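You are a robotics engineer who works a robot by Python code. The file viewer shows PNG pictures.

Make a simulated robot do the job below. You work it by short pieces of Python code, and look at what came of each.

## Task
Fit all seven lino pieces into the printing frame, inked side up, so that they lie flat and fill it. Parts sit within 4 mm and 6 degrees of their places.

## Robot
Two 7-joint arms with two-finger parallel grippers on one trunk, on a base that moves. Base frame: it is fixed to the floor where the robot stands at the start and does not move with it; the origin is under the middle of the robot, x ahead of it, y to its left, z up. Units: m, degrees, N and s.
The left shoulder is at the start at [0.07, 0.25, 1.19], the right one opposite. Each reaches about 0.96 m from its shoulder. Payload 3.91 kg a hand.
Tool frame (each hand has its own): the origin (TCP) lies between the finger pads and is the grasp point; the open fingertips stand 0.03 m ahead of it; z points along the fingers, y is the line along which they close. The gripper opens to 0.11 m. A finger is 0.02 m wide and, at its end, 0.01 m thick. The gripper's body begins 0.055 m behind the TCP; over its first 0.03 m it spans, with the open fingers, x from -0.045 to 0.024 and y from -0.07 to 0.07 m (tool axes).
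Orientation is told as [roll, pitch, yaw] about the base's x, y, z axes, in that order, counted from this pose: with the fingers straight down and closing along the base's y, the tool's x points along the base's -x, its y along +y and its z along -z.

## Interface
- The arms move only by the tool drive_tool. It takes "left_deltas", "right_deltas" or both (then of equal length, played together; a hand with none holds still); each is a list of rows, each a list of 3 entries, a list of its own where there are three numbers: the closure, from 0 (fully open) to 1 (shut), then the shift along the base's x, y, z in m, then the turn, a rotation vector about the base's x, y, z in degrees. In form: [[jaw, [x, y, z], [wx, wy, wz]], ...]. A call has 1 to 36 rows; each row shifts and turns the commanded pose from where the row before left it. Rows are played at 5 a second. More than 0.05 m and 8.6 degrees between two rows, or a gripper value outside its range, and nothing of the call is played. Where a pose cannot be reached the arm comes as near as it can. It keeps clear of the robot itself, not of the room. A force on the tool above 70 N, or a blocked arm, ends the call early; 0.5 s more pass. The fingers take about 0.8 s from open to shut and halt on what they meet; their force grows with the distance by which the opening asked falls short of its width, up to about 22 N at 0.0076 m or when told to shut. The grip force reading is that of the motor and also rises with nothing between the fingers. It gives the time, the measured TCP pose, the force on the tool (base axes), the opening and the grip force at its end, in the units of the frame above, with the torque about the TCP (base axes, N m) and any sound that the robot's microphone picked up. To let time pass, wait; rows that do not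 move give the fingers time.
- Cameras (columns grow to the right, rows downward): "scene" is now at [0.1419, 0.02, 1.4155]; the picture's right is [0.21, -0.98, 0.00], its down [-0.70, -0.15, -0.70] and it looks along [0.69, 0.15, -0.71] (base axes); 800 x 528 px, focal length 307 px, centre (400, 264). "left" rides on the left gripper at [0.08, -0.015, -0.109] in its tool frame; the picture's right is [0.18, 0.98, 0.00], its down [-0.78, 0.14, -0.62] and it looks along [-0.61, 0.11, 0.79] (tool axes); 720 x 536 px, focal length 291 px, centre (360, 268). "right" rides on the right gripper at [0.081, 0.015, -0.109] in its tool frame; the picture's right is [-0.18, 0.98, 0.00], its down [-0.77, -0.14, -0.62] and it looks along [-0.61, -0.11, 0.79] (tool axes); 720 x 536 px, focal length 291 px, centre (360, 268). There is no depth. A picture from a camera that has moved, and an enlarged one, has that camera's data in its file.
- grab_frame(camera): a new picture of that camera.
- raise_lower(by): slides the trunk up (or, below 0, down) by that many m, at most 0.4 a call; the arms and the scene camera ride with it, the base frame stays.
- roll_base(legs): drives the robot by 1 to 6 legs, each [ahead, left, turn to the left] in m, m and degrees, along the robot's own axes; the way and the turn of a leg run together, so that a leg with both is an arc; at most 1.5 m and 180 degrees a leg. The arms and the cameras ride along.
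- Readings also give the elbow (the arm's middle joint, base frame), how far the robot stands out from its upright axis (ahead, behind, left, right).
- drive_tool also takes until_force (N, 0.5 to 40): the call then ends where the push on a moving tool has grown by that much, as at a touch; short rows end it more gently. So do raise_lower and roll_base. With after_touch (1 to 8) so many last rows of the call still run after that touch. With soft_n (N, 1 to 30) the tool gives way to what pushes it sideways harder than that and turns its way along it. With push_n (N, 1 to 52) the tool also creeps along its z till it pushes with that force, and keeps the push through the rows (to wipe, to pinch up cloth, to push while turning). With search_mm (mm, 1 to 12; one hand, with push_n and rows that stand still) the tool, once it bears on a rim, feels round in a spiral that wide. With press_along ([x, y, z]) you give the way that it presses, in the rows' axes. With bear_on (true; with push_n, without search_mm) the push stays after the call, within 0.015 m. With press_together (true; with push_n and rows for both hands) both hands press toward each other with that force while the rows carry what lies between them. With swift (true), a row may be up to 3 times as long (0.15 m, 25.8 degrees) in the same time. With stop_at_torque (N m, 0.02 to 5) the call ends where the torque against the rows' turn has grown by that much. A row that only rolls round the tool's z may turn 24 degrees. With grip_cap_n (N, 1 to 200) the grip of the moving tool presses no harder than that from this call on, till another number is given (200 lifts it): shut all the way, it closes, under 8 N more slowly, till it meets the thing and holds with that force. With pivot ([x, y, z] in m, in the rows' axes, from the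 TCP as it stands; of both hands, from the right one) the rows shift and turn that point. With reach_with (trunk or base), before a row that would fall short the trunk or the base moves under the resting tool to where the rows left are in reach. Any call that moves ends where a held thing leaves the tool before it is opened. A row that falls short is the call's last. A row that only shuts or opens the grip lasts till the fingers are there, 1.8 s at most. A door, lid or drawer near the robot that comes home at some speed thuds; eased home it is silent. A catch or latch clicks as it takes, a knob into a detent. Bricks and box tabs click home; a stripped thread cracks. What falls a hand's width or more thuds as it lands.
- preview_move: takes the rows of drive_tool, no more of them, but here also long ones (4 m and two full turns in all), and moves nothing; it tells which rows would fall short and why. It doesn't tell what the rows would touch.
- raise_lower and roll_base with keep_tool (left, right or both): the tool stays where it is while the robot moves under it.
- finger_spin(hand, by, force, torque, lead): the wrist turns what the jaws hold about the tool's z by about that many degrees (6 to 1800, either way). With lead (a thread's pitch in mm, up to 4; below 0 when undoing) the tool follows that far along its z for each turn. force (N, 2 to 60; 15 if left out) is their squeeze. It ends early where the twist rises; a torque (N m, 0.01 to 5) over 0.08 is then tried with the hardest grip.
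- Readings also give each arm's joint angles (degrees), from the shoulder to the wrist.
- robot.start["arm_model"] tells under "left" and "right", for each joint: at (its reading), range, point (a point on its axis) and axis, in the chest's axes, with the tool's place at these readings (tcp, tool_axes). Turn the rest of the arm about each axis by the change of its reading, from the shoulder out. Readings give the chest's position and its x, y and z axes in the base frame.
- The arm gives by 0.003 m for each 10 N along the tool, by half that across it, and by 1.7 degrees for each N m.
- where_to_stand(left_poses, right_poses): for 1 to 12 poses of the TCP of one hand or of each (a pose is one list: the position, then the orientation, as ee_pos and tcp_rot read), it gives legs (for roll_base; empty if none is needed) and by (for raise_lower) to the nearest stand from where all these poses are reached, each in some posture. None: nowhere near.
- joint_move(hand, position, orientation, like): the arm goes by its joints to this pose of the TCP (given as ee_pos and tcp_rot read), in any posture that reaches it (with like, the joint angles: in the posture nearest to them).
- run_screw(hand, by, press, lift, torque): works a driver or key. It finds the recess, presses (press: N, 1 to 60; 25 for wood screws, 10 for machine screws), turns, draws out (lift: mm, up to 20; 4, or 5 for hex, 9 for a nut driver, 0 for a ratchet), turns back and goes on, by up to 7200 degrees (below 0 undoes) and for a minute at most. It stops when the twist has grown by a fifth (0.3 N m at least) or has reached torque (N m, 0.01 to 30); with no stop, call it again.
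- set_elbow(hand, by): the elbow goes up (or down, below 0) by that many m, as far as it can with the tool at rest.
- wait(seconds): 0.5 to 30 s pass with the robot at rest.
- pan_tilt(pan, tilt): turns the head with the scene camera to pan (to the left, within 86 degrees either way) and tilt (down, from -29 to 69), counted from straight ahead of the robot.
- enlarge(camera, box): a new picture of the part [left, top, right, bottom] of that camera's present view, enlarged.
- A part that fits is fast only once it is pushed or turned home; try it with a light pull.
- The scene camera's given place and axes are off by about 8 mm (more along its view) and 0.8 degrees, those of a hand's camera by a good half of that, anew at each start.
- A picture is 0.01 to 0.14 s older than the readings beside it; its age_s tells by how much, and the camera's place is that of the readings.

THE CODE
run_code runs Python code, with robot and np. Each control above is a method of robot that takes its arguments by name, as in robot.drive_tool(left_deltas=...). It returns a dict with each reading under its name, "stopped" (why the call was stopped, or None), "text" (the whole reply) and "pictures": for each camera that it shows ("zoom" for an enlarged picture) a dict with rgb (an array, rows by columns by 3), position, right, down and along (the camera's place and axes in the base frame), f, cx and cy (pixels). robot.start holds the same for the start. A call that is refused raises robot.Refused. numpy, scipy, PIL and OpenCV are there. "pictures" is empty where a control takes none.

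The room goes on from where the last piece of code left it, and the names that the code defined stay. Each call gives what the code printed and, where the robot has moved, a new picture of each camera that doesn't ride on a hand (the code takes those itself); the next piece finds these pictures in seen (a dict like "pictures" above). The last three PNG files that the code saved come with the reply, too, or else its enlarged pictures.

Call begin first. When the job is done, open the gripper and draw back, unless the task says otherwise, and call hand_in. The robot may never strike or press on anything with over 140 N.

Request:
begin()

```text
The code runs in /workdir/runs/start0.
clock: 0.0
left_ee_pos: [0.5491, 0.388, 1.1654]
left_tcp_rot: [-0.1, 0.0, 0.0]
left_ft_force: [0.5, 0.5, -0.3]
left_ft_torque: [0.0, 0.02, 0.06]
left_width: 0.1099
left_gripper_force: 0.2
left_joint angles: [90.1, 61.0, -64.3, 100.9, 95.2, -115.2, 41.1]
left_elbow: [0.2784, 0.5915, 1.1968]
right_ee_pos: [0.4903, -0.1052, 1.1561]
right_tcp_rot: [-0.1, 0.1, -0.1]
right_ft_force: [1.0, 0.5, -0.3]
right_ft_torque: [-0.03, -0.03, -0.01]
right_width: 0.1099
right_gripper_force: 0.0
right_joint angles: [103.4, 34.4, -80.9, 111.6, -73.5, 101.1, -100.3]
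right_elbow: [0.4039, -0.4568, 1.277]
trunk travel left (down, up): [-0.625, 0.315]
robot x, y, heading: [-0.0024, 0.0008, 0.1]
stands out: [0.607, 0.29, 0.673, 0.531]
chest position: [0.0041, 0.0013, 1.1895]
chest axes: [[1.0, 0.0, -0.0038], [0.0, 1.0, -0.0009], [0.0038, 0.0009, 1.0]]
head pan, tilt: [12.2, 45.2]
at 0 s; pictures: scene
```

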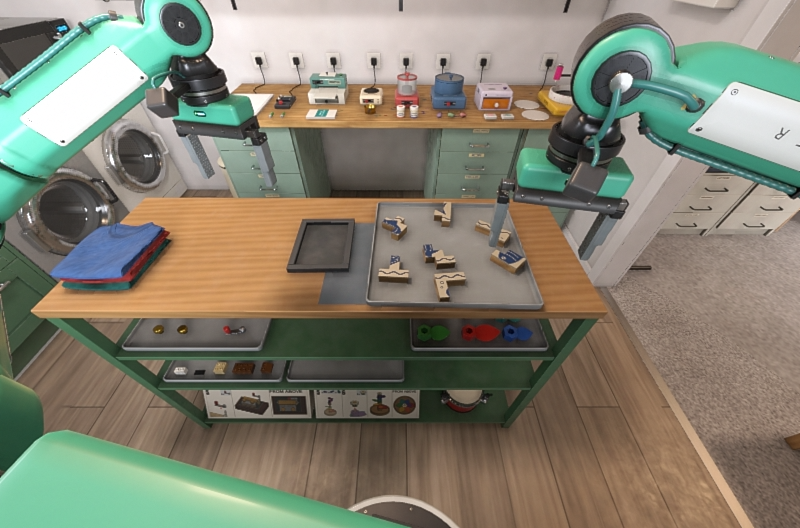

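```python
import numpy as np
from PIL import Image
print(robot.start.keys())
print(robot.start['arm_model'])
r=robot.enlarge(camera='scene',box=[270,180,560,320])
print(r['text'])
Image.fromarray(r['pictures']['zoom']['rgb']).save('z.png')
for c in ['left','right']:
    r=robot.grab_frame(camera=c)
    p=r['pictures'][c]
    print({k:v for k,v in p.items() if k!='rgb'})
    Image.fromarray(p['rgb']).save(c+'.png')
```

```text
dict_keys(['stopped', 'text', 'clock', 'left_ee_pos', 'left_tcp_rot', 'left_ft_force', 'left_ft_torque', 'left_width', 'left_gripper_force', 'left_joint angles', 'left_elbow', 'right_ee_pos', 'right_tcp_rot', 'right_ft_force', 'right_ft_torque', 'right_width', 'right_gripper_force', 'right_joint angles', 'right_elbow', 'trunk travel left (down, up)', 'robot x, y, heading', 'stands out', 'chest position', 'chest axes', 'head pan, tilt', 'pictures', 'arm_model'])
{'left': {'at': [90.13, 60.97, -64.26, 100.87, 95.2, -115.23, 41.11], 'range': [[-66.0, 170.0], [-23.0, 147.0], [-147.0, 147.0], [2.0, 144.0], [-164.0, 164.0], [-115.0, 115.0], [-172.0, 172.0]], 'point': [[0.0655, 0.1734, 0.0007], [0.0655, 0.249, 0.0008], [0.1237, 0.3539, 0.0012], [0.2753, 0.59, 0.0111], [0.3682, 0.5351, 0.0637], [0.5391, 0.3855, 0.172], [0.5395, 0.3856, 0.117]], 'axis': [[0.0, -1.0, -0.0009], [-0.0061, -0.0009, 1.0], [-0.4852, -0.8744, -0.0037], [0.3853, -0.21, -0.8986], [-0.6794, 0.5945, -0.4302], [-0.6569, -0.754, -0.0046], [-0.0063, -0.0005, 1.0]], 'slides': [False, False, False, False, False, False, False], 'tcp': [0.5403, 0.3856, -0.018], 'tool_axes': [[-1.0, -0.0009, -0.0063], [-0.0009, 1.0, 0.0005], [0.0063, 0.0005, -1.0]]}, 'right': {'at': [103.36, 34.41, -80.86, 111.6, -73.49, 101.12, -100.27], 'range': [[-66.0, 170.0], [-23.0, 147.0], [-147.0, 147.0], [2.0, 144.0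], [-164.0, 164.0], [-115.0, 115.0], [-172.0, 172.0]], 'point': [[0.0655, -0.1754, 0.0004], [0.0655, -0.251, 0.0004], [0.1617, -0.3189, 0.0235], [0.3964, -0.4608, 0.0833], [0.4357, -0.3511, 0.1121], [0.4795, -0.1082, 0.1611], [0.4799, -0.1082, 0.1061]], 'axis': [[0.0, -1.0, -0.0009], [0.2347, 0.0008, -0.9721], [0.802, -0.5652, 0.1932], [-0.319, -0.1319, 0.9385], [0.1743, 0.9652, 0.1949], [-0.9838, 0.179, -0.0065], [0.0067, 0.0008, -1.0]], 'slides': [False, False, False, False, False, False, False], 'tcp': [0.4808, -0.1081, -0.0289], 'tool_axes': [[-1.0, 0.0007, -0.0067], [0.0007, 1.0, 0.0008], [0.0067, 0.0008, -1.0]]}}
2.76 times; it has an f, cx and cy of its own
{'position': array([0.4704, 0.3724, 1.2752]), 'right': array([-0.179 ,  0.9838, -0.0023]), 'down': array([0.7771, 0.143 , 0.613 ]), 'along': array([ 0.6035,  0.1079, -0.79  ]), 'f': 291.4, 'cx': 360.0, 'cy': 268.0, 'age_s': 0.035}
{'position': array([ 0.4097, -0.092 ,  1.2657]), 'right': array([ 0.1797,  0.9838, -0.0016]), 'down': array([ 0.7762, -0.1409,  0.6145]), 'along': array([ 0.6043, -0.1117, -0.7889]), 'f': 291.4, 'cx': 360.0, 'cy': 268.0, 'age_s': 0.04}
at 0 s; pictures: z.png, left.png, right.png
```

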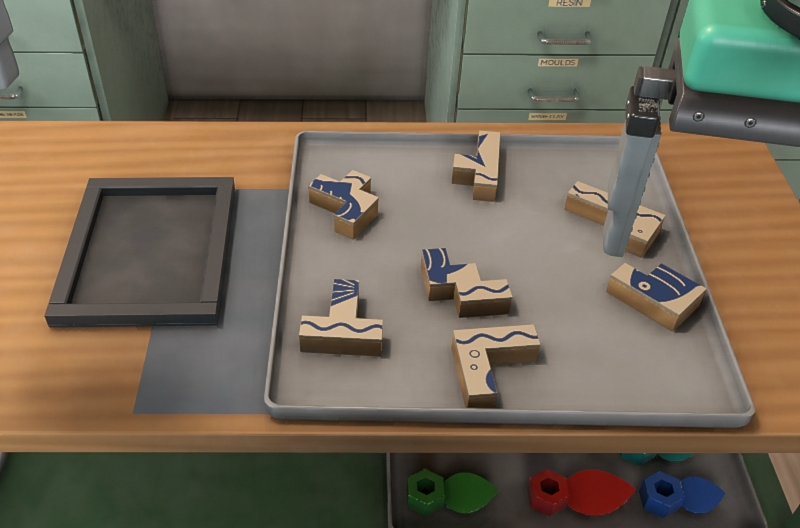

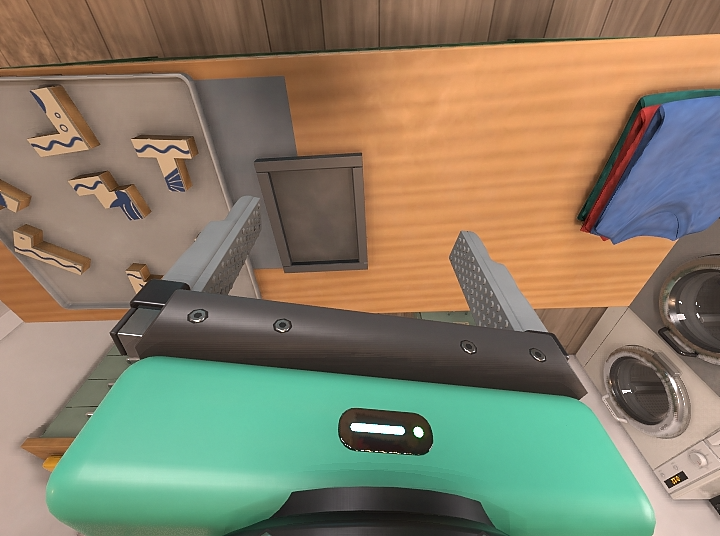

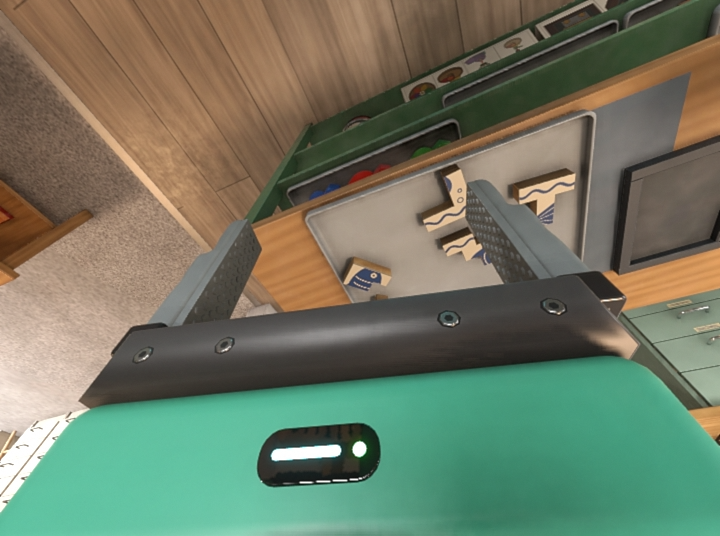

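```python
import cv2
from scipy.spatial.transform import Rotation as Rot
def ray(p,u,v):
    d=np.array(p['along'])+(u-p['cx'])/p['f']*np.array(p['right'])+(v-p['cy'])/p['f']*np.array(p['down'])
    return np.array(p['position']),d/np.linalg.norm(d)
def onz(p,u,v,z):
    o,d=ray(p,u,v); return o+d*(z-o[2])/d[2]
def proj(p,X):
    X=np.asarray(X,float)-np.array(p['position'])
    z=X@np.array(p['along'])
    return np.stack([p['cx']+p['f']*(X@np.array(p['right']))/z,p['cy']+p['f']*(X@np.array(p['down']))/z],-1)
def tri(obs):
    A=np.zeros((3,3));b=np.zeros(3)
    for p,u,v in obs:
        o,d=ray(p,u,v);M=np.eye(3)-np.outer(d,d);A+=M;b+=M@o
    X=np.linalg.solve(A,b)
    return X,[np.linalg.norm(np.cross(X-ray(*ob)[0],ray(*ob)[1])) for ob in obs]
S=robot.enlarge(camera='scene',box=[270,180,560,320])['pictures']['zoom']
L=robot.grab_frame(camera='left')['pictures']['left']
print({k:v for k,v in S.items() if k!='rgb'})
for a,b in [((89,179),(367,263)),((234,178),(283,266)),((46,316),(362,153)),((218,315),(255,160)),((135,413),(285,76)),((300,316),(193,137)),((382,320),(131,139))]:
    print(tri([(S,*a),(L,*b)]))
```

```text
{'position': array([0.1419, 0.02  , 1.4155]), 'right': array([ 0.2114, -0.9774,  0.    ]), 'down': array([-0.696 , -0.1506, -0.7021]), 'along': array([ 0.6862,  0.1484, -0.7121]), 'f': 847.3, 'cx': 358.6, 'cy': 302.6, 'age_s': 0.036}
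(array([0.75310209, 0.43213443, 0.89429567]), [np.float64(0.003747983601506476), np.float64(0.00374798360150654)])
(array([0.79412673, 0.29430596, 0.88497603]), [np.float64(0.005396924669700294), np.float64(0.0053969246697002865)])
(array([0.58342645, 0.39462109, 0.88075931]), [np.float64(5.109637213583578e-05), np.float64(5.1096372135855504e-05)])
(array([0.62250911, 0.25255805, 0.87193779]), [np.float64(0.0014970805191155362), np.float64(0.0014970805191155746)])
(array([0.51814482, 0.28876712, 0.85625549]), [np.float64(0.000697985873935406), np.float64(0.0006979858739353439)])
(array([0.60721251, 0.17804155, 0.8932942 ]), [np.float64(0.010160088469415017), np.float64(0.01016008846941512)])
(array([0.61899016, 0.10672402, 0.89618797]), [np.float64(0.006035020632700162), np.float64(0.006035020632700266)])
at 0 s; pictures: 005_zoom.png
```

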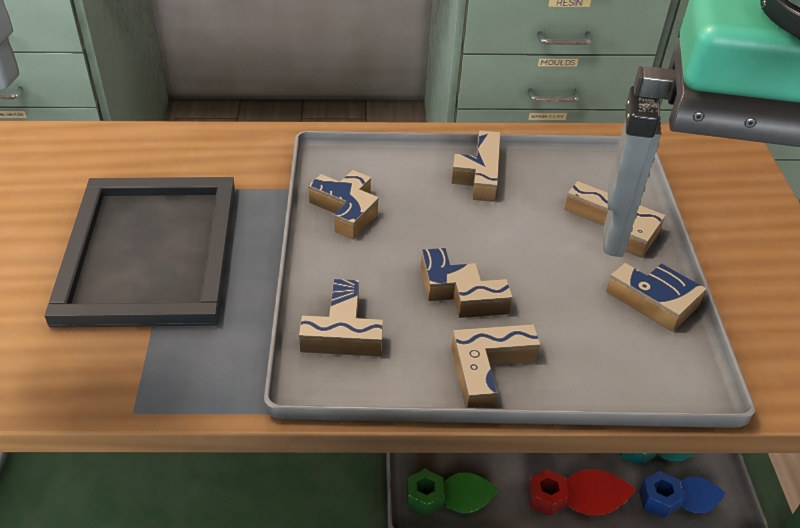

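```python
R0=np.array([[-1,0,0],[0,1,0],[0,0,-1.]])
def rot_of(rpy): return Rot.from_euler('xyz',rpy,degrees=True).as_matrix()@R0
def rpy_of(R): return Rot.from_matrix(R@R0.T).as_euler('xyz',degrees=True)
ST=dict(robot.start)
JAW={'left':0.,'right':0.}
def upd(r):
    for k,v in r.items():
        if k not in('pictures',): ST[k]=v
    return r
def pose(h): return np.array(ST[h+'_ee_pos'],float),rot_of(ST[h+'_tcp_rot'])
def rows_to(h,pos=None,R=None,jaw=None,step=0.035,astep=7,minrows=1):
    p0,Rc=pose(h)
    if pos is None: pos=p0
    if R is None: R=Rc
    if jaw is None: jaw=JAW[h]
    d=np.array(pos,float)-p0
    w=Rot.from_matrix(R@Rc.T).as_rotvec(degrees=True)
    n=max(minrows,int(np.ceil(max(np.linalg.norm(d)/step,np.linalg.norm(w)/astep))))
    return [[float(jaw),(d/n).tolist(),(w/n).tolist()] for i in range(n)]
def drive(h,rows,**kw):
    r=None
    for i in range(0,len(rows),36):
        r=upd(robot.drive_tool(**{h+'_deltas':rows[i:i+36]},**kw))
        JAW[h]=rows[i:i+36][-1][0]
        if r['stopped']: print('STOPPED',r['stopped']); break
    return r
def move(h,pos=None,R=None,jaw=None,step=0.035,astep=7,minrows=1,**kw):
    return drive(h,rows_to(h,pos,R,jaw,step,astep,minrows),**kw)
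def show(h):
    print(h,'pos',ST[h+'_ee_pos'],'rot',ST[h+'_tcp_rot'],'F',ST[h+'_ft_force'],'w',ST[h+'_width'],'gf',ST[h+'_gripper_force'],'q',ST[h+'_joint angles'],'t',ST['clock'])
def sv(p,name): Image.fromarray(p['rgb'] if isinstance(p,dict) else p).save(name)
r=move('right',[0.47,-0.30,1.16]); print(r['text'])
Z1=robot.enlarge(camera='scene',box=[365,192,545,312])['pictures']['zoom']; sv(Z1,'z1.png')
Z2=robot.enlarge(camera='scene',box=[260,200,395,290])['pictures']['zoom']; sv(Z2,'z2.png')
```

```text
clock: 2.3
left_ee_pos: [0.5484, 0.386, 1.1675]
left_tcp_rot: [-0.1, 0.0, 0.0]
left_ft_force: [0.1, 0.3, -0.3]
left_ft_torque: [0.02, -0.03, 0.01]
left_width: 0.1099
left_gripper_force: 0.0
left_joint angles: [90.1, 60.9, -64.3, 100.8, 95.2, -115.2, 41.1]
left_elbow: [0.28, 0.5887, 1.1983]
right_ee_pos: [0.4689, -0.3025, 1.1621]
right_tcp_rot: [-0.1, 0.1, -0.1]
right_ft_force: [0.3, -0.1, -0.4]
right_ft_torque: [-0.03, 0.0, 0.0]
right_width: 0.1099
right_gripper_force: 0.1
right_joint angles: [101.6, 62.2, -76.8, 118.2, -73.6, 107.8, -120.7]
right_elbow: [0.2683, -0.5962, 1.2372]
right joints allow a turn about the tool's z of: [300.0, -50.0]
trunk travel left (down, up): [-0.625, 0.315]
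robot x, y, heading: [-0.0024, 0.0008, 0.1]
stands out: [0.607, 0.29, 0.672, 0.671]
chest position: [0.0041, -0.0001, 1.1904]
chest axes: [[1.0, -0.0001, -0.0034], [0.0001, 1.0, -0.0001], [0.0034, 0.0001, 1.0]]
head pan, tilt: [12.2, 45.2]
at 2 s; pictures: scene, z1.png, z2.png
```

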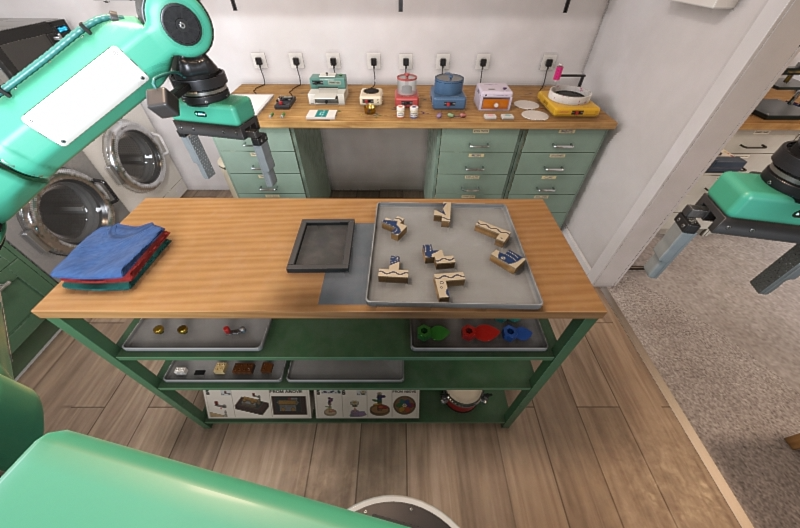

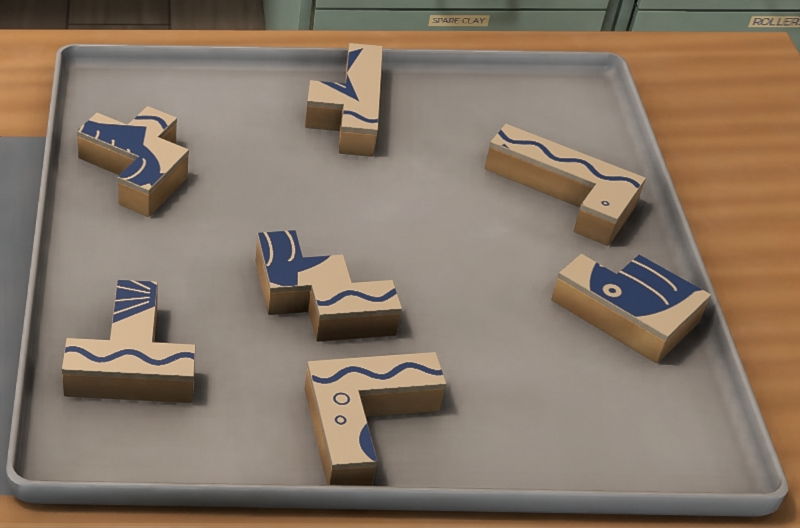

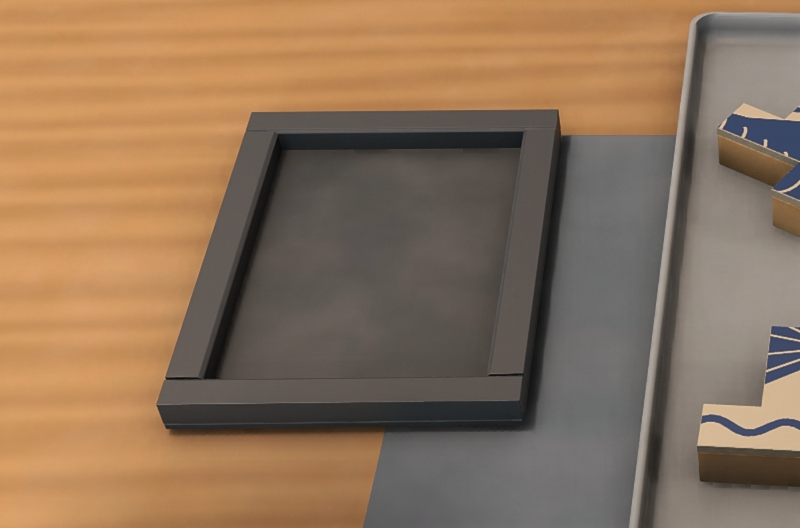

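```python
def ortho(p,x0,x1,y0,y1,z,res=0.0005):
    # up = +x, left = +y
    xs=np.arange(x1,x0,-res); ys=np.arange(y1,y0,-res)
    X,Y=np.meshgrid(xs,ys,indexing='ij')
    uv=proj(p,np.stack([X,Y,np.full_like(X,z)],-1)).astype(np.float32)
    return cv2.remap(np.ascontiguousarray(p['rgb']),uv[...,0],uv[...,1],cv2.INTER_CUBIC)
o=ortho(Z1,0.54,0.92,-0.2,0.23,0.885,0.0004); sv(o,'o.png')
o=ortho(Z2,0.54,0.84,0.2,0.48,0.877,0.0004); sv(o,'o2.png')
```

```text
at 2 s; pictures: o.png, o2.png
```

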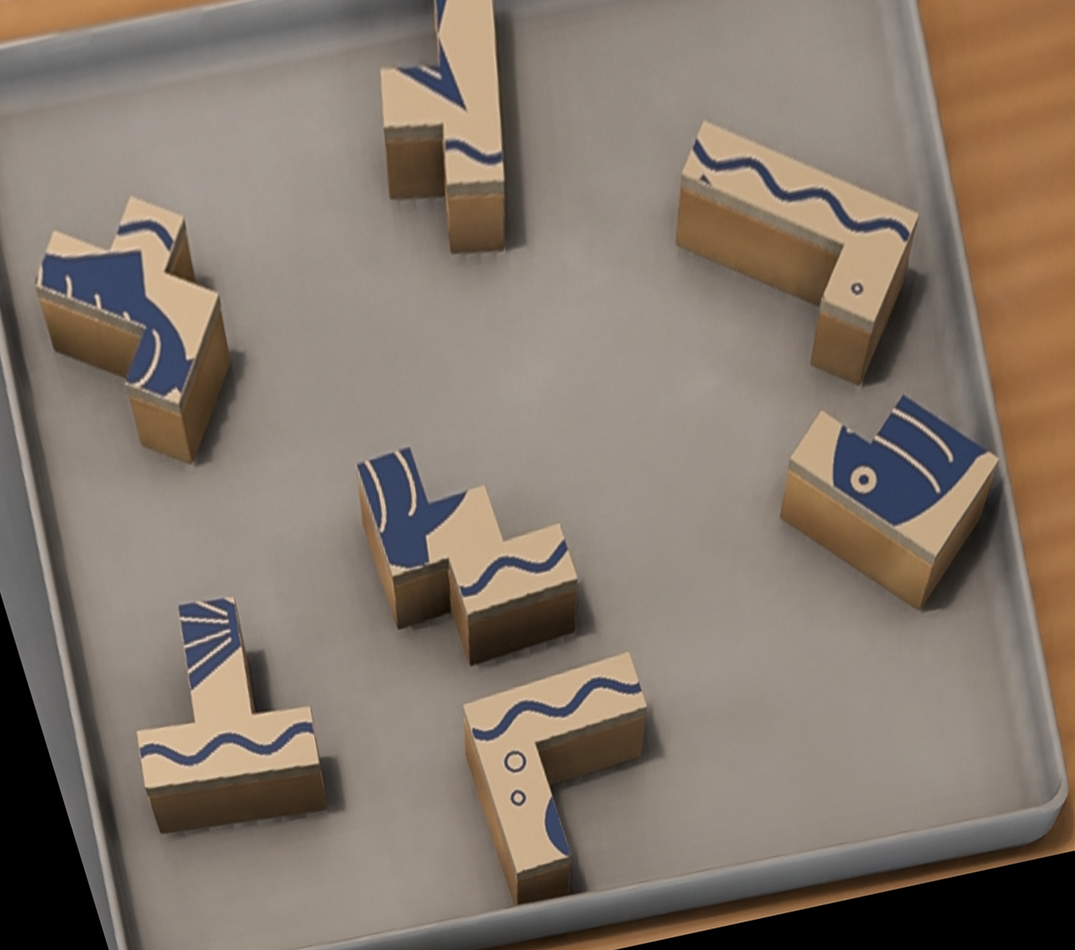

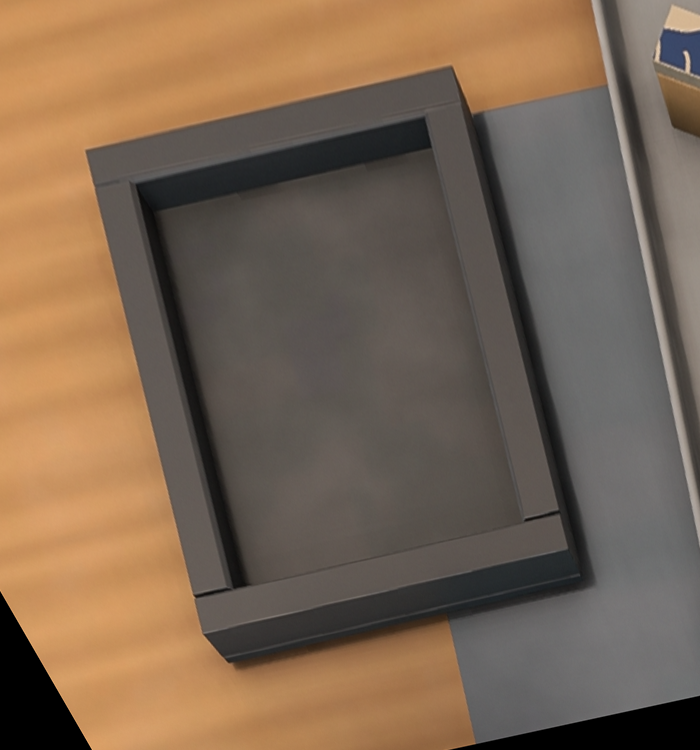

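```python
SH={'T':['.X.','.X.','XXX'],'V':['XXX','X..','X..'],'W':['X..','XX.','.XX'],'Y':['.X','.X','XX','.X'],'L':['XXXX','...X'],'P':['.XX','XXX'],'F':['.X.','XXX','..X']}
def cells(s): return [(r,c) for r,row in enumerate(s) for c,ch in enumerate(row) if ch=='X']
def norm(cs):
    r0=min(r for r,c in cs);c0=min(c for r,c in cs); return sorted((r-r0,c-c0) for r,c in cs)
OR={}
for k,s in SH.items():
    cs=cells(s);OR[k]=[]
    for i in range(4):
        OR[k].append(norm(cs)); cs=[(-c,r) for r,c in cs]  # ccw
sols=[]
def solve(g,left,pl):
    if not left: sols.append((dict(g),dict(pl)));return
    e=next((r,c) for r in range(5) for c in range(7) if (r,c) not in g)
    for k in left:
        for i,o in enumerate(OR[k]):
            dr,dc=e[0]-o[0][0],e[1]-o[0][1]
            cs=[(r+dr,c+dc) for r,c in o]
            if all(0<=r<5 and 0<=c<7 and (r,c) not in g for r,c in cs):
                g2=dict(g);g2.update({x:k for x in cs}); solve(g2,left-{k},{**pl,k:i})
solve({},set(SH),{})
for g,pl in sols:
    print('\n'.join(''.join(g[(r,c)] for c in range(7)) for r in range(5)),pl,'\n')
```

```text
YWWLLLL
YYWWPPL
YTFWPPV
YTFFFPV
TTTFVVV {'Y': 2, 'W': 2, 'L': 0, 'P': 1, 'T': 0, 'F': 2, 'V': 2} 

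VVVFTTT
VPFFFTY
VPPWFTY
LPPWWYY
LLLLWWY {'V': 0, 'F': 0, 'T': 2, 'P': 3, 'Y': 0, 'W': 0, 'L': 2}
at 2 s; pictures: none, as the robot has not moved
```

```python
print(onz(seen['scene'],32,316,0.855),onz(seen['scene'],607,314,0.855))
r=upd(robot.roll_base(legs=[[0,0,12],[0.13,0.14,0]])); print(r['text'])
r=upd(robot.pan_tilt(pan=-10,tilt=52)); 
```

```text
[0.35473099 0.894114   0.855     ] [ 0.62726348 -0.34386009  0.855     ]
clock: 5.3
left_ee_pos: [0.5582, 0.6547, 1.168]
left_tcp_rot: [0.0, 0.1, 11.9]
left_ft_force: [-0.3, 0.0, -0.1]
left_ft_torque: [0.02, 0.0, 0.01]
left_width: 0.1099
left_gripper_force: 0.1
left_joint angles: [90.1, 60.9, -64.3, 100.8, 95.2, -115.2, 41.1]
left_elbow: [0.2529, 0.7972, 1.1975]
right_ee_pos: [0.6216, -0.0374, 1.1638]
right_tcp_rot: [-0.2, 0.1, 11.9]
right_ft_force: [-0.7, 0.4, -0.8]
right_ft_torque: [0.01, -0.02, 0.01]
right_width: 0.1099
right_gripper_force: 0.1
right_joint angles: [101.6, 62.2, -76.8, 118.3, -73.5, 107.8, -120.6]
right_elbow: [0.4894, -0.3651, 1.2379]
trunk travel left (down, up): [-0.626, 0.314]
robot x, y, heading: [0.1012, 0.1639, 11.8]
stands out: [0.607, 0.29, 0.672, 0.672]
chest position: [0.1044, 0.1636, 1.1911]
chest axes: [[0.9785, 0.2062, -0.0031], [-0.2062, 0.9785, 0.0002], [0.003, 0.0005, 1.0]]
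head pan, tilt: [12.2, 45.2]
at 7 s; pictures: scene
```

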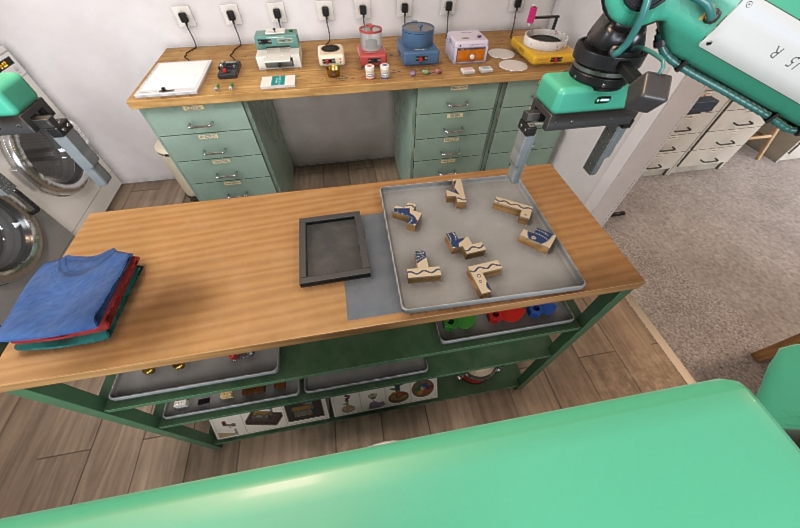

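```python
def yawR(y,pitch=0,roll=0): 
    return Rot.from_euler('z',y,degrees=True).as_matrix()@Rot.from_euler('xy',[roll,pitch],degrees=True).as_matrix()@R0
VIEWS=[]
def snap(h='right',box=None,store=True):
    if box is None: r=robot.grab_frame(camera=h); p=r['pictures'][h]
    else: r=robot.enlarge(camera=h,box=[int(b) for b in box]); p=r['pictures']['zoom']
    p=dict(p); p['hand']=h
    if h!='scene': p['tcp']=pose(h)
    if store: VIEWS.append(p); p['id']=len(VIEWS)-1
    return p
r=move('right',[0.67,0.33,1.10],yawR(12)); 
r=move('right',[0.67,0.33,0.98],yawR(12)); print(r['text'])
p=snap(); sv(p,'a.png'); print({k:v for k,v in p.items() if k!='rgb'})
r=robot.enlarge(camera='right',box=[240,30,540,330]); print(r['text'], r.keys()); p=r['pictures']['zoom']; print(p['rgb'].shape,{k:v for k,v in p.items() if k!='rgb'}); sv(p,'b.png')
```

```text
clock: 10.7
left_ee_pos: [0.5585, 0.6549, 1.167]
left_tcp_rot: [0.0, 0.1, 11.9]
left_ft_force: [0.3, 0.6, -0.3]
left_ft_torque: [0.01, 0.01, 0.01]
left_width: 0.1099
left_gripper_force: 0.0
left_joint angles: [90.1, 61.0, -64.3, 101.0, 95.3, -115.2, 41.2]
left_elbow: [0.2529, 0.7972, 1.1975]
right_ee_pos: [0.6673, 0.3286, 0.9803]
right_tcp_rot: [0.0, -0.1, 11.9]
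right_ft_force: [-0.7, 0.1, -0.5]
right_ft_torque: [0.0, 0.0, -0.03]
right_width: 0.1099
right_gripper_force: 0.2
right_joint angles: [88.1, 11.2, -90.1, 85.7, -92.1, 89.2, -105.4]
right_elbow: [0.6197, -0.0415, 1.1772]
right joints allow a turn about the tool's z of: [280.0, -60.0]
trunk travel left (down, up): [-0.626, 0.314]
robot x, y, heading: [0.1011, 0.1638, 11.8]
stands out: [0.637, 0.29, 0.674, 0.37]
chest position: [0.1049, 0.1654, 1.1902]
chest axes: [[0.9785, 0.2062, -0.0041], [-0.2062, 0.9785, -0.0015], [0.0037, 0.0023, 1.0]]
head pan, tilt: [-9.9, 51.9]
{'position': array([0.5872, 0.326 , 1.0884]), 'right': array([-0.027 ,  0.9996, -0.0025]), 'down': array([0.7866, 0.0228, 0.6171]), 'along': array([ 0.6168,  0.0147, -0.7869]), 'f': 291.4, 'cx': 360.0, 'cy': 268.0, 'age_s': 0.047, 'hand': 'right', 'tcp': (array([0.6673, 0.3286, 0.9803]), array([[-9.78507495e-01, -2.06204185e-01,  1.70781949e-03],
       [-2.06203871e-01,  9.78508985e-01,  3.59894014e-04],
       [-1.74532837e-03,  0.00000000e+00, -9.99998477e-01]])), 'id': 0}
1.79 times; it has an f, cx and cy of its own dict_keys(['stopped', 'text', '1.79 times; it has an f, cx and cy of its own', 'pictures'])
(536, 720, 3) {'position': array([0.5872, 0.326 , 1.0884]), 'right': array([-0.027 ,  0.9996, -0.0025]), 'down': array([0.7866, 0.0228, 0.6171]), 'along': array([ 0.6168,  0.0147, -0.7869]), 'f': 520.7, 'cx': 306.4, 'cy': 425.2, 'age_s': 0.047}
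at 11 s; pictures: scene, a.png, b.png
```

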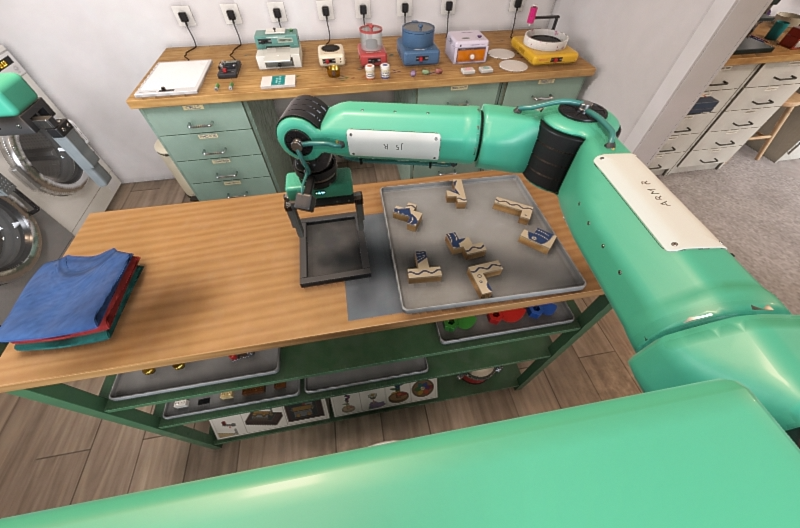

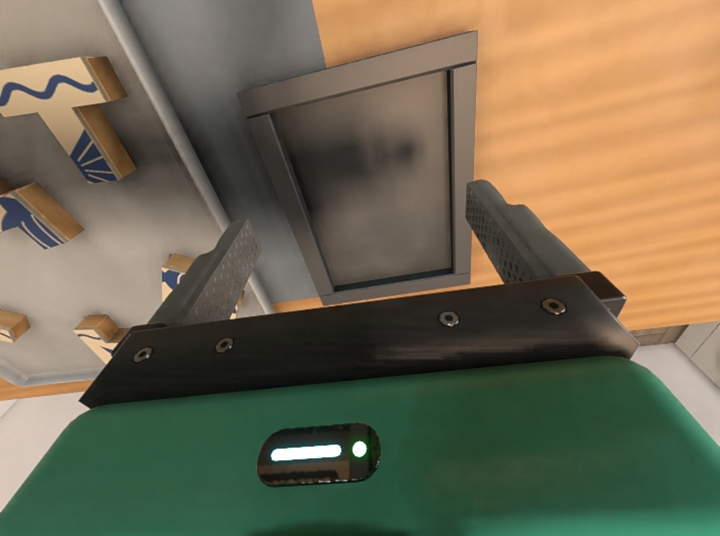

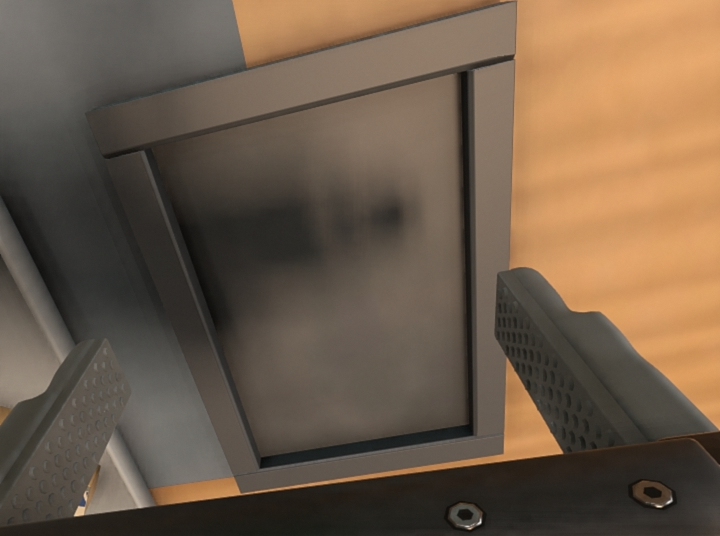

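```python
def goto(h,pos,R,jaw=None,tol=0.0006,it=2,**kw):
    r=move(h,pos,R,jaw,**kw)
    for i in range(it):
        if r['stopped']: break
        p,Rc=pose(h)
        if np.linalg.norm(p-pos)<tol and np.linalg.norm(Rot.from_matrix(R@Rc.T).as_rotvec(degrees=True))<0.2: break
        r=move(h,pos,R,jaw)
    return r
def snap_at(X,half,h='right'):
    # enlarged picture round world point X with half-size half (m)
    p=snap(h,store=False)
    pts=np.array([[X[0]+a*half,X[1]+b*half,X[2]] for a,b in [(1,0),(-1,0),(0,1),(0,-1),(.7,.7),(-.7,.7),(.7,-.7),(-.7,-.7)]])
    uv=proj(p,pts); H,W=p['rgb'].shape[:2]
    b=[max(0,uv[:,0].min()),max(0,uv[:,1].min()),min(W,uv[:,0].max()),min(H,uv[:,1].max())]
    if b[2]-b[0]<20 or b[3]-b[1]<20: return None
    return snap(h,b)
p=snap('right',[230,20,490,310])
a=snap('right',[420,20,490,90]); sv(a,'a.png')
b=snap('right',[400,240,490,310]); sv(b,'b.png')
move('right',[0.66,0.12,0.99],yawR(12)); show('right')
c=snap(); sv(c,'c.png')
```

```text
right pos [0.6612, 0.1195, 0.9885] rot [0.4, 0.1, 12.5] F [-1.0, 0.9, -0.1] w 0.1099 gf 0.0 q [89.4, 41.0, -90.1, 110.0, -90.5, 89.4, -111.4] t 12.4
at 12 s; pictures: scene, a.png, b.png, c.png
```

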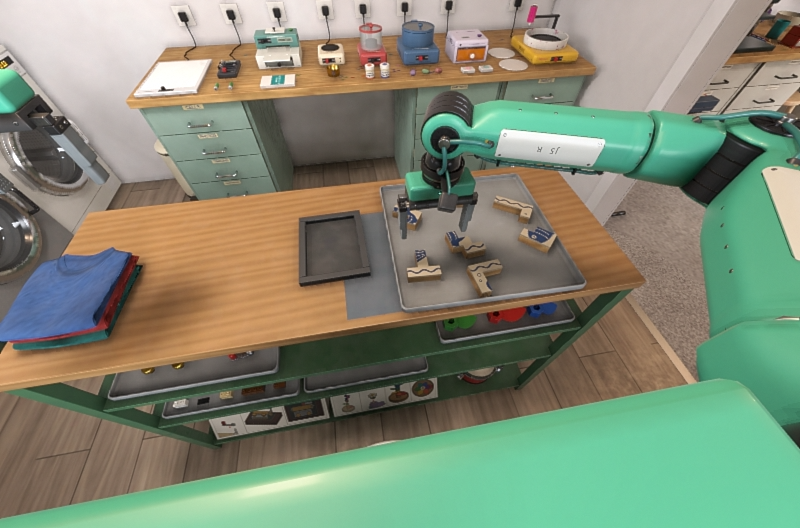

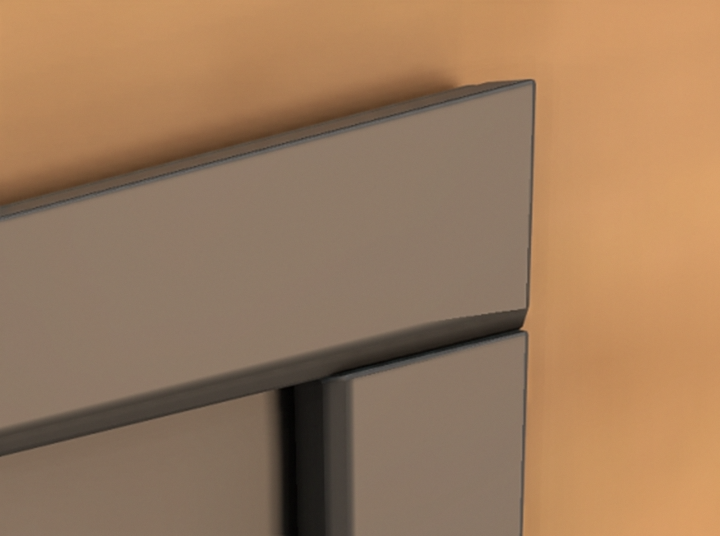

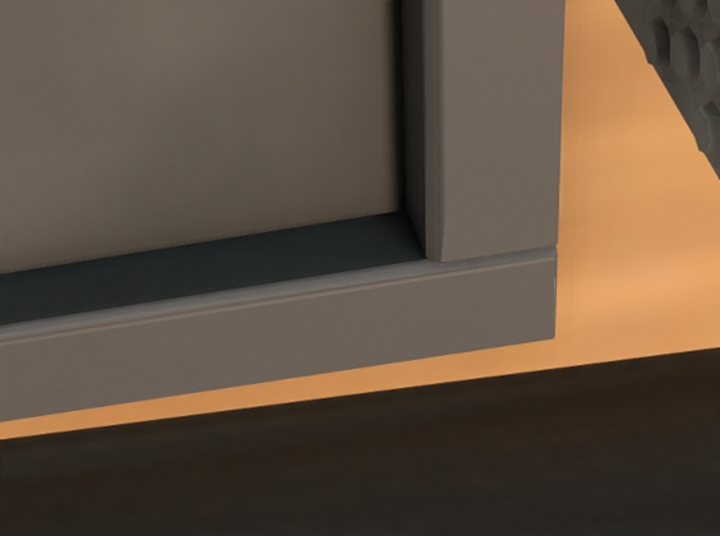

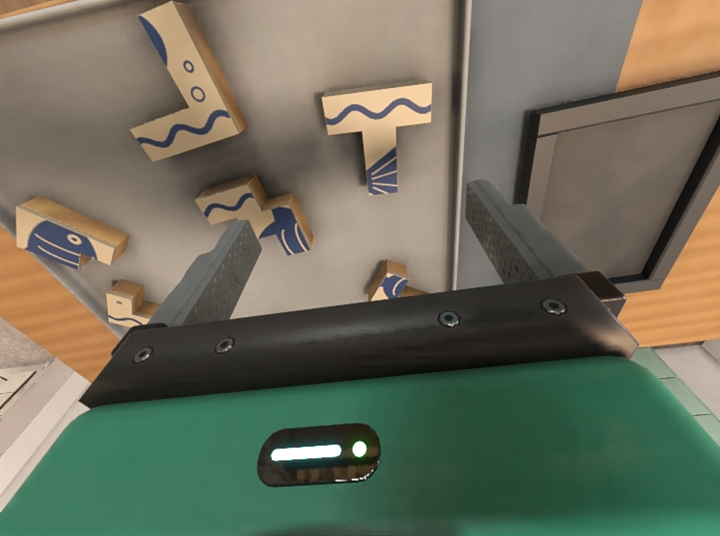

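```python
def outline(s):
    cs=set(cells(s)); E={}
    for r,c in cs:
        if (r-1,c) not in cs: E[(r,c+1)]=(r,c)
        if (r,c-1) not in cs: E[(r,c)]=(r+1,c)
        if (r+1,c) not in cs: E[(r+1,c)]=(r+1,c+1)
        if (r,c+1) not in cs: E[(r+1,c+1)]=(r,c+1)
    st=min(E);pts=[st];q=E[st]
    while q!=st: pts.append(q);q=E[q]
    out=[]
    for i,q in enumerate(pts):
        a=np.subtract(q,pts[i-1]);b=np.subtract(pts[(i+1)%len(pts)],q)
        if not (a==b).all(): out.append(q)
    return out   # ccw seen from above
CEN={k:np.mean(cells(s),0)+0.5 for k,s in SH.items()}
def loc(k,rc): return -(np.array(rc,float)-CEN[k])
OUT={k:loc(k,outline(s)) for k,s in SH.items()}
def R2(t): t=np.radians(t); return np.array([[np.cos(t),-np.sin(t)],[np.sin(t),np.cos(t)]])
cor={'T':[((2,0),(137,731)),((3,3),(319,765)),((0,1),(179,604))],
'V':[((0,0),(463,704)),((0,3),(629,652)),((3,0),(514,873))],
'W':[((0,0),(358,463)),((3,1),(465,612)),((3,3),(577,578))],
'Y':[((2,0),(381,68)),((4,2),(503,181)),((4,1),(446,183)),((3,0),(384,126))],
'L':[((0,0),(704,121)),((0,4),(918,213)),((2,4),(871,321))],
'P':[((1,0),(822,411)),((2,3),(933,557)),((0,1),(903,396)),((0,3),(998,459))],
'F':[((0,1),(132,197)),((1,0),(55,232)),((3,3),(180,402)),((1,3),(220,294))]}
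def simfit(A,B):
    a=A[:,0]+1j*A[:,1];b=B[:,0]+1j*B[:,1]
    s=np.vdot(a-a.mean(),b-b.mean())/np.vdot(a-a.mean(),a-a.mean()); t=b.mean()-s*a.mean()
    return np.array([t.real,t.imag,np.degrees(np.angle(s))]),abs(s)
PP={}
for k,v in cor.items():
    A=np.array([loc(k,rc) for rc,_ in v]);B=np.array([[0.92-0.0004*q[1],0.23-0.0004*q[0]] for _,q in v])
    PP[k],s=simfit(A,B);print(k,PP[k].round(4),round(s,5))
ZT=0.885
def visible(p,X):
    # in picture and not behind the gripper body / fingers (rough)
    uv=proj(p,X); u,v=uv[...,0],uv[...,1]
    return (u>3)&(u<716)&(v>3)&(v<335-(u-100)*0.128-8)
def station(pos,R,keys=None):
    move('right',pos,R); show('right')
    p=snap(); p['key']=None
    for k in (keys or PP):
        X=np.r_[PP[k][:2],ZT]
        if visible(p,X) and np.linalg.norm(X-p['position'])<0.33:
            q=snap_at(X,0.062)
            if q is not None: q['key']=k
    return p
n0=len(VIEWS)
ps=[station([0.66,0.07,0.99],yawR(12)),
station([0.74,0.08,0.99],yawR(-35)),
station([0.76,0.04,0.99],yawR(-90)),
station([0.70,0.04,0.99],yawR(-140))]
sv(np.vstack([np.hstack([ps[0]['rgb'],ps[1]['rgb']]),np.hstack([ps[2]['rgb'],ps[3]['rgb']])]),'a.png')
print([(v['id'],v.get('key')) for v in VIEWS[n0:]])
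```

```text
T [0.6351 0.1407 7.6793] 0.02363
V [6.21300e-01 1.29000e-02 1.73005e+01] 0.02343
W [ 0.706   0.0461 17.2293] 0.0233
Y [0.8917 0.0468 2.3048] 0.02351
L [  0.8354  -0.0942 -23.4437] 0.02333
P [  0.7316  -0.1301 -34.0296] 0.02315
F [  0.8024   0.1744 -20.4414] 0.0234
right pos [0.6586, 0.069, 0.9917] rot [-0.3, 0.0, 11.6] F [0.0, 0.8, 0.0] w 0.1099 gf 0.0 q [90.2, 48.0, -91.0, 113.8, -90.5, 89.4, -114.0] t 13.3
right pos [0.7413, 0.0825, 0.988] rot [-0.3, -0.2, -34.9] F [-0.1, 0.5, -0.1] w 0.1099 gf 0.0 q [89.1, 42.4, -89.8, 97.8, -91.1, 89.7, -77.8] t 15.1
right pos [0.7597, 0.0391, 0.992] rot [0.4, 0.4, -90.2] F [0.0, 0.4, -0.5] w 0.1099 gf 0.1 q [88.9, 46.8, -89.2, 96.4, -91.0, 89.4, -28.2] t 17.0
right pos [0.6995, 0.0412, 0.9884] rot [-0.1, -0.2, -139.7] F [-0.1, 0.7, 0.2] w 0.1099 gf 0.0 q [89.3, 50.3, -89.8, 107.7, -90.4, 89.7, 29.0] t 19.7
[(5, None), (6, 'T'), (7, 'V'), (8, 'W'), (9, None), (10, 'V'), (11, 'W'), (12, 'F'), (13, None), (14, 'T'), (15, 'V'), (16, 'W'), (17, 'Y'), (18, None), (19, 'T'), (20, 'V'), (21, 'W'), (22, 'L'), (23, 'P')]
at 20 s; pictures: scene, a.png
```

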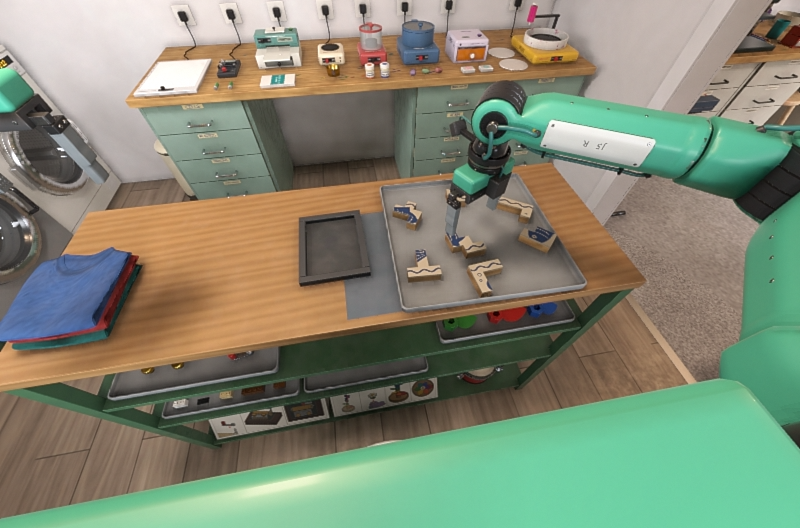

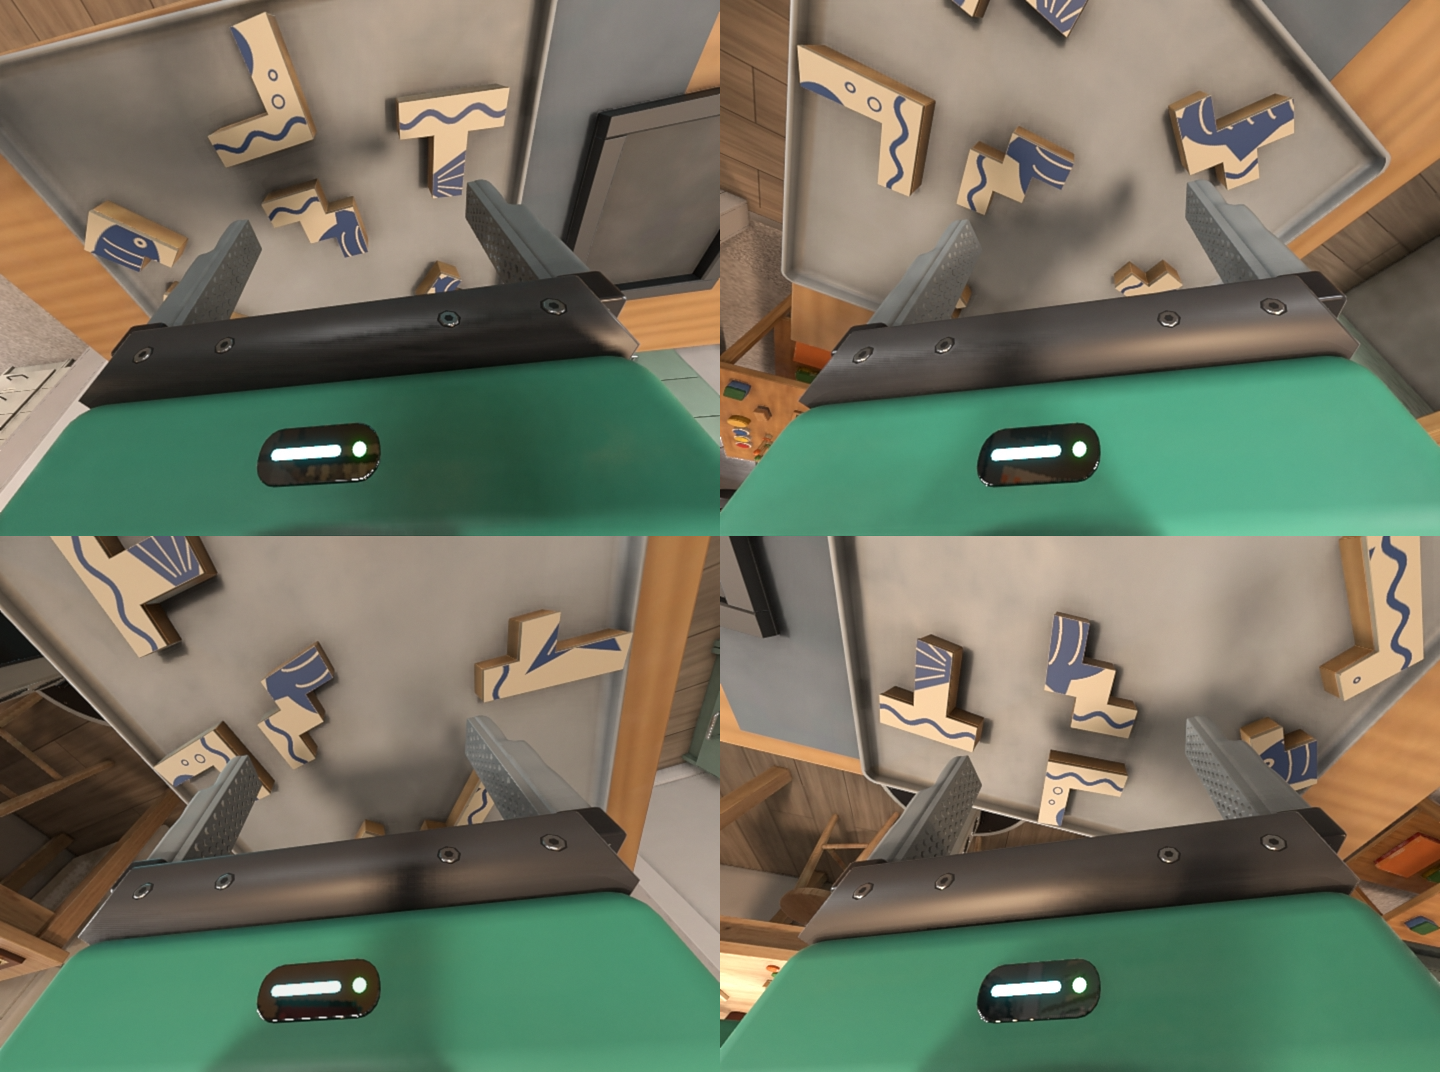

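```python
show('right')
upd(robot.wait(seconds=1)); show('right')
upd(robot.wait(seconds=1)); show('right')
for d in [[0,0,0],[0.001,0,0],[0.001,0,0],[0,0.001,0],[0,0,0.001],[-0.002,-0.001,-0.001]]:
    drive('right',[[0,d,[0,0,0]]]); print(d,end=' '); show('right')
sv(np.vstack([np.hstack([VIEWS[6]['rgb'],VIEWS[7]['rgb']]),np.hstack([VIEWS[12]['rgb'],VIEWS[17]['rgb']])]),'a.png')
```

```text
right pos [0.6995, 0.0412, 0.9884] rot [-0.1, -0.2, -139.7] F [-0.1, 0.7, 0.2] w 0.1099 gf 0.0 q [89.3, 50.3, -89.8, 107.7, -90.4, 89.7, 29.0] t 19.7
right pos [0.6999, 0.0414, 0.9885] rot [-0.1, -0.2, -139.6] F [0.0, 0.1, -0.4] w 0.1099 gf 0.1 q [89.3, 50.2, -89.8, 107.6, -90.4, 89.7, 28.9] t 20.7
right pos [0.6999, 0.0413, 0.9885] rot [-0.1, -0.2, -139.6] F [0.4, 0.3, -0.5] w 0.1099 gf 0.0 q [89.3, 50.2, -89.8, 107.6, -90.4, 89.7, 28.9] t 21.7
[0, 0, 0] right pos [0.6999, 0.0414, 0.9885] rot [-0.1, -0.2, -139.6] F [-0.2, 0.8, -0.7] w 0.1099 gf 0.0 q [89.3, 50.2, -89.8, 107.6, -90.4, 89.7, 28.9] t 22.0
[0.001, 0, 0] right pos [0.6999, 0.0414, 0.9885] rot [-0.1, -0.2, -139.6] F [-0.3, -0.8, -0.4] w 0.1099 gf 0.1 q [89.3, 50.2, -89.8, 107.6, -90.4, 89.7, 28.9] t 22.3
[0.001, 0, 0] right pos [0.7023, 0.0398, 0.9887] rot [-0.1, -0.2, -139.6] F [0.3, 0.4, -1.2] w 0.1099 gf 0.1 q [89.2, 50.2, -89.8, 107.3, -90.5, 89.7, 28.7] t 23.6
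[0, 0.001, 0] right pos [0.7022, 0.0403, 0.9889] rot [-0.1, -0.2, -139.6] F [-0.1, 0.8, 0.0] w 0.1099 gf 0.0 q [89.2, 50.2, -89.7, 107.3, -90.5, 89.7, 28.7] t 24.2
[0, 0, 0.001] right pos [0.7031, 0.0417, 0.9901] rot [-0.1, -0.2, -139.6] F [0.4, -0.6, 0.4] w 0.1099 gf 0.0 q [89.3, 50.0, -89.7, 107.1, -90.4, 89.9, 28.7] t 24.7
[-0.002, -0.001, -0.001] right pos [0.7009, 0.0401, 0.9886] rot [-0.1, -0.2, -139.7] F [-0.2, -0.6, 0.5] w 0.1099 gf 0.1 q [89.2, 50.3, -89.7, 107.6, -90.4, 89.8, 28.8] t 25.2
at 25 s; pictures: scene, a.png
```

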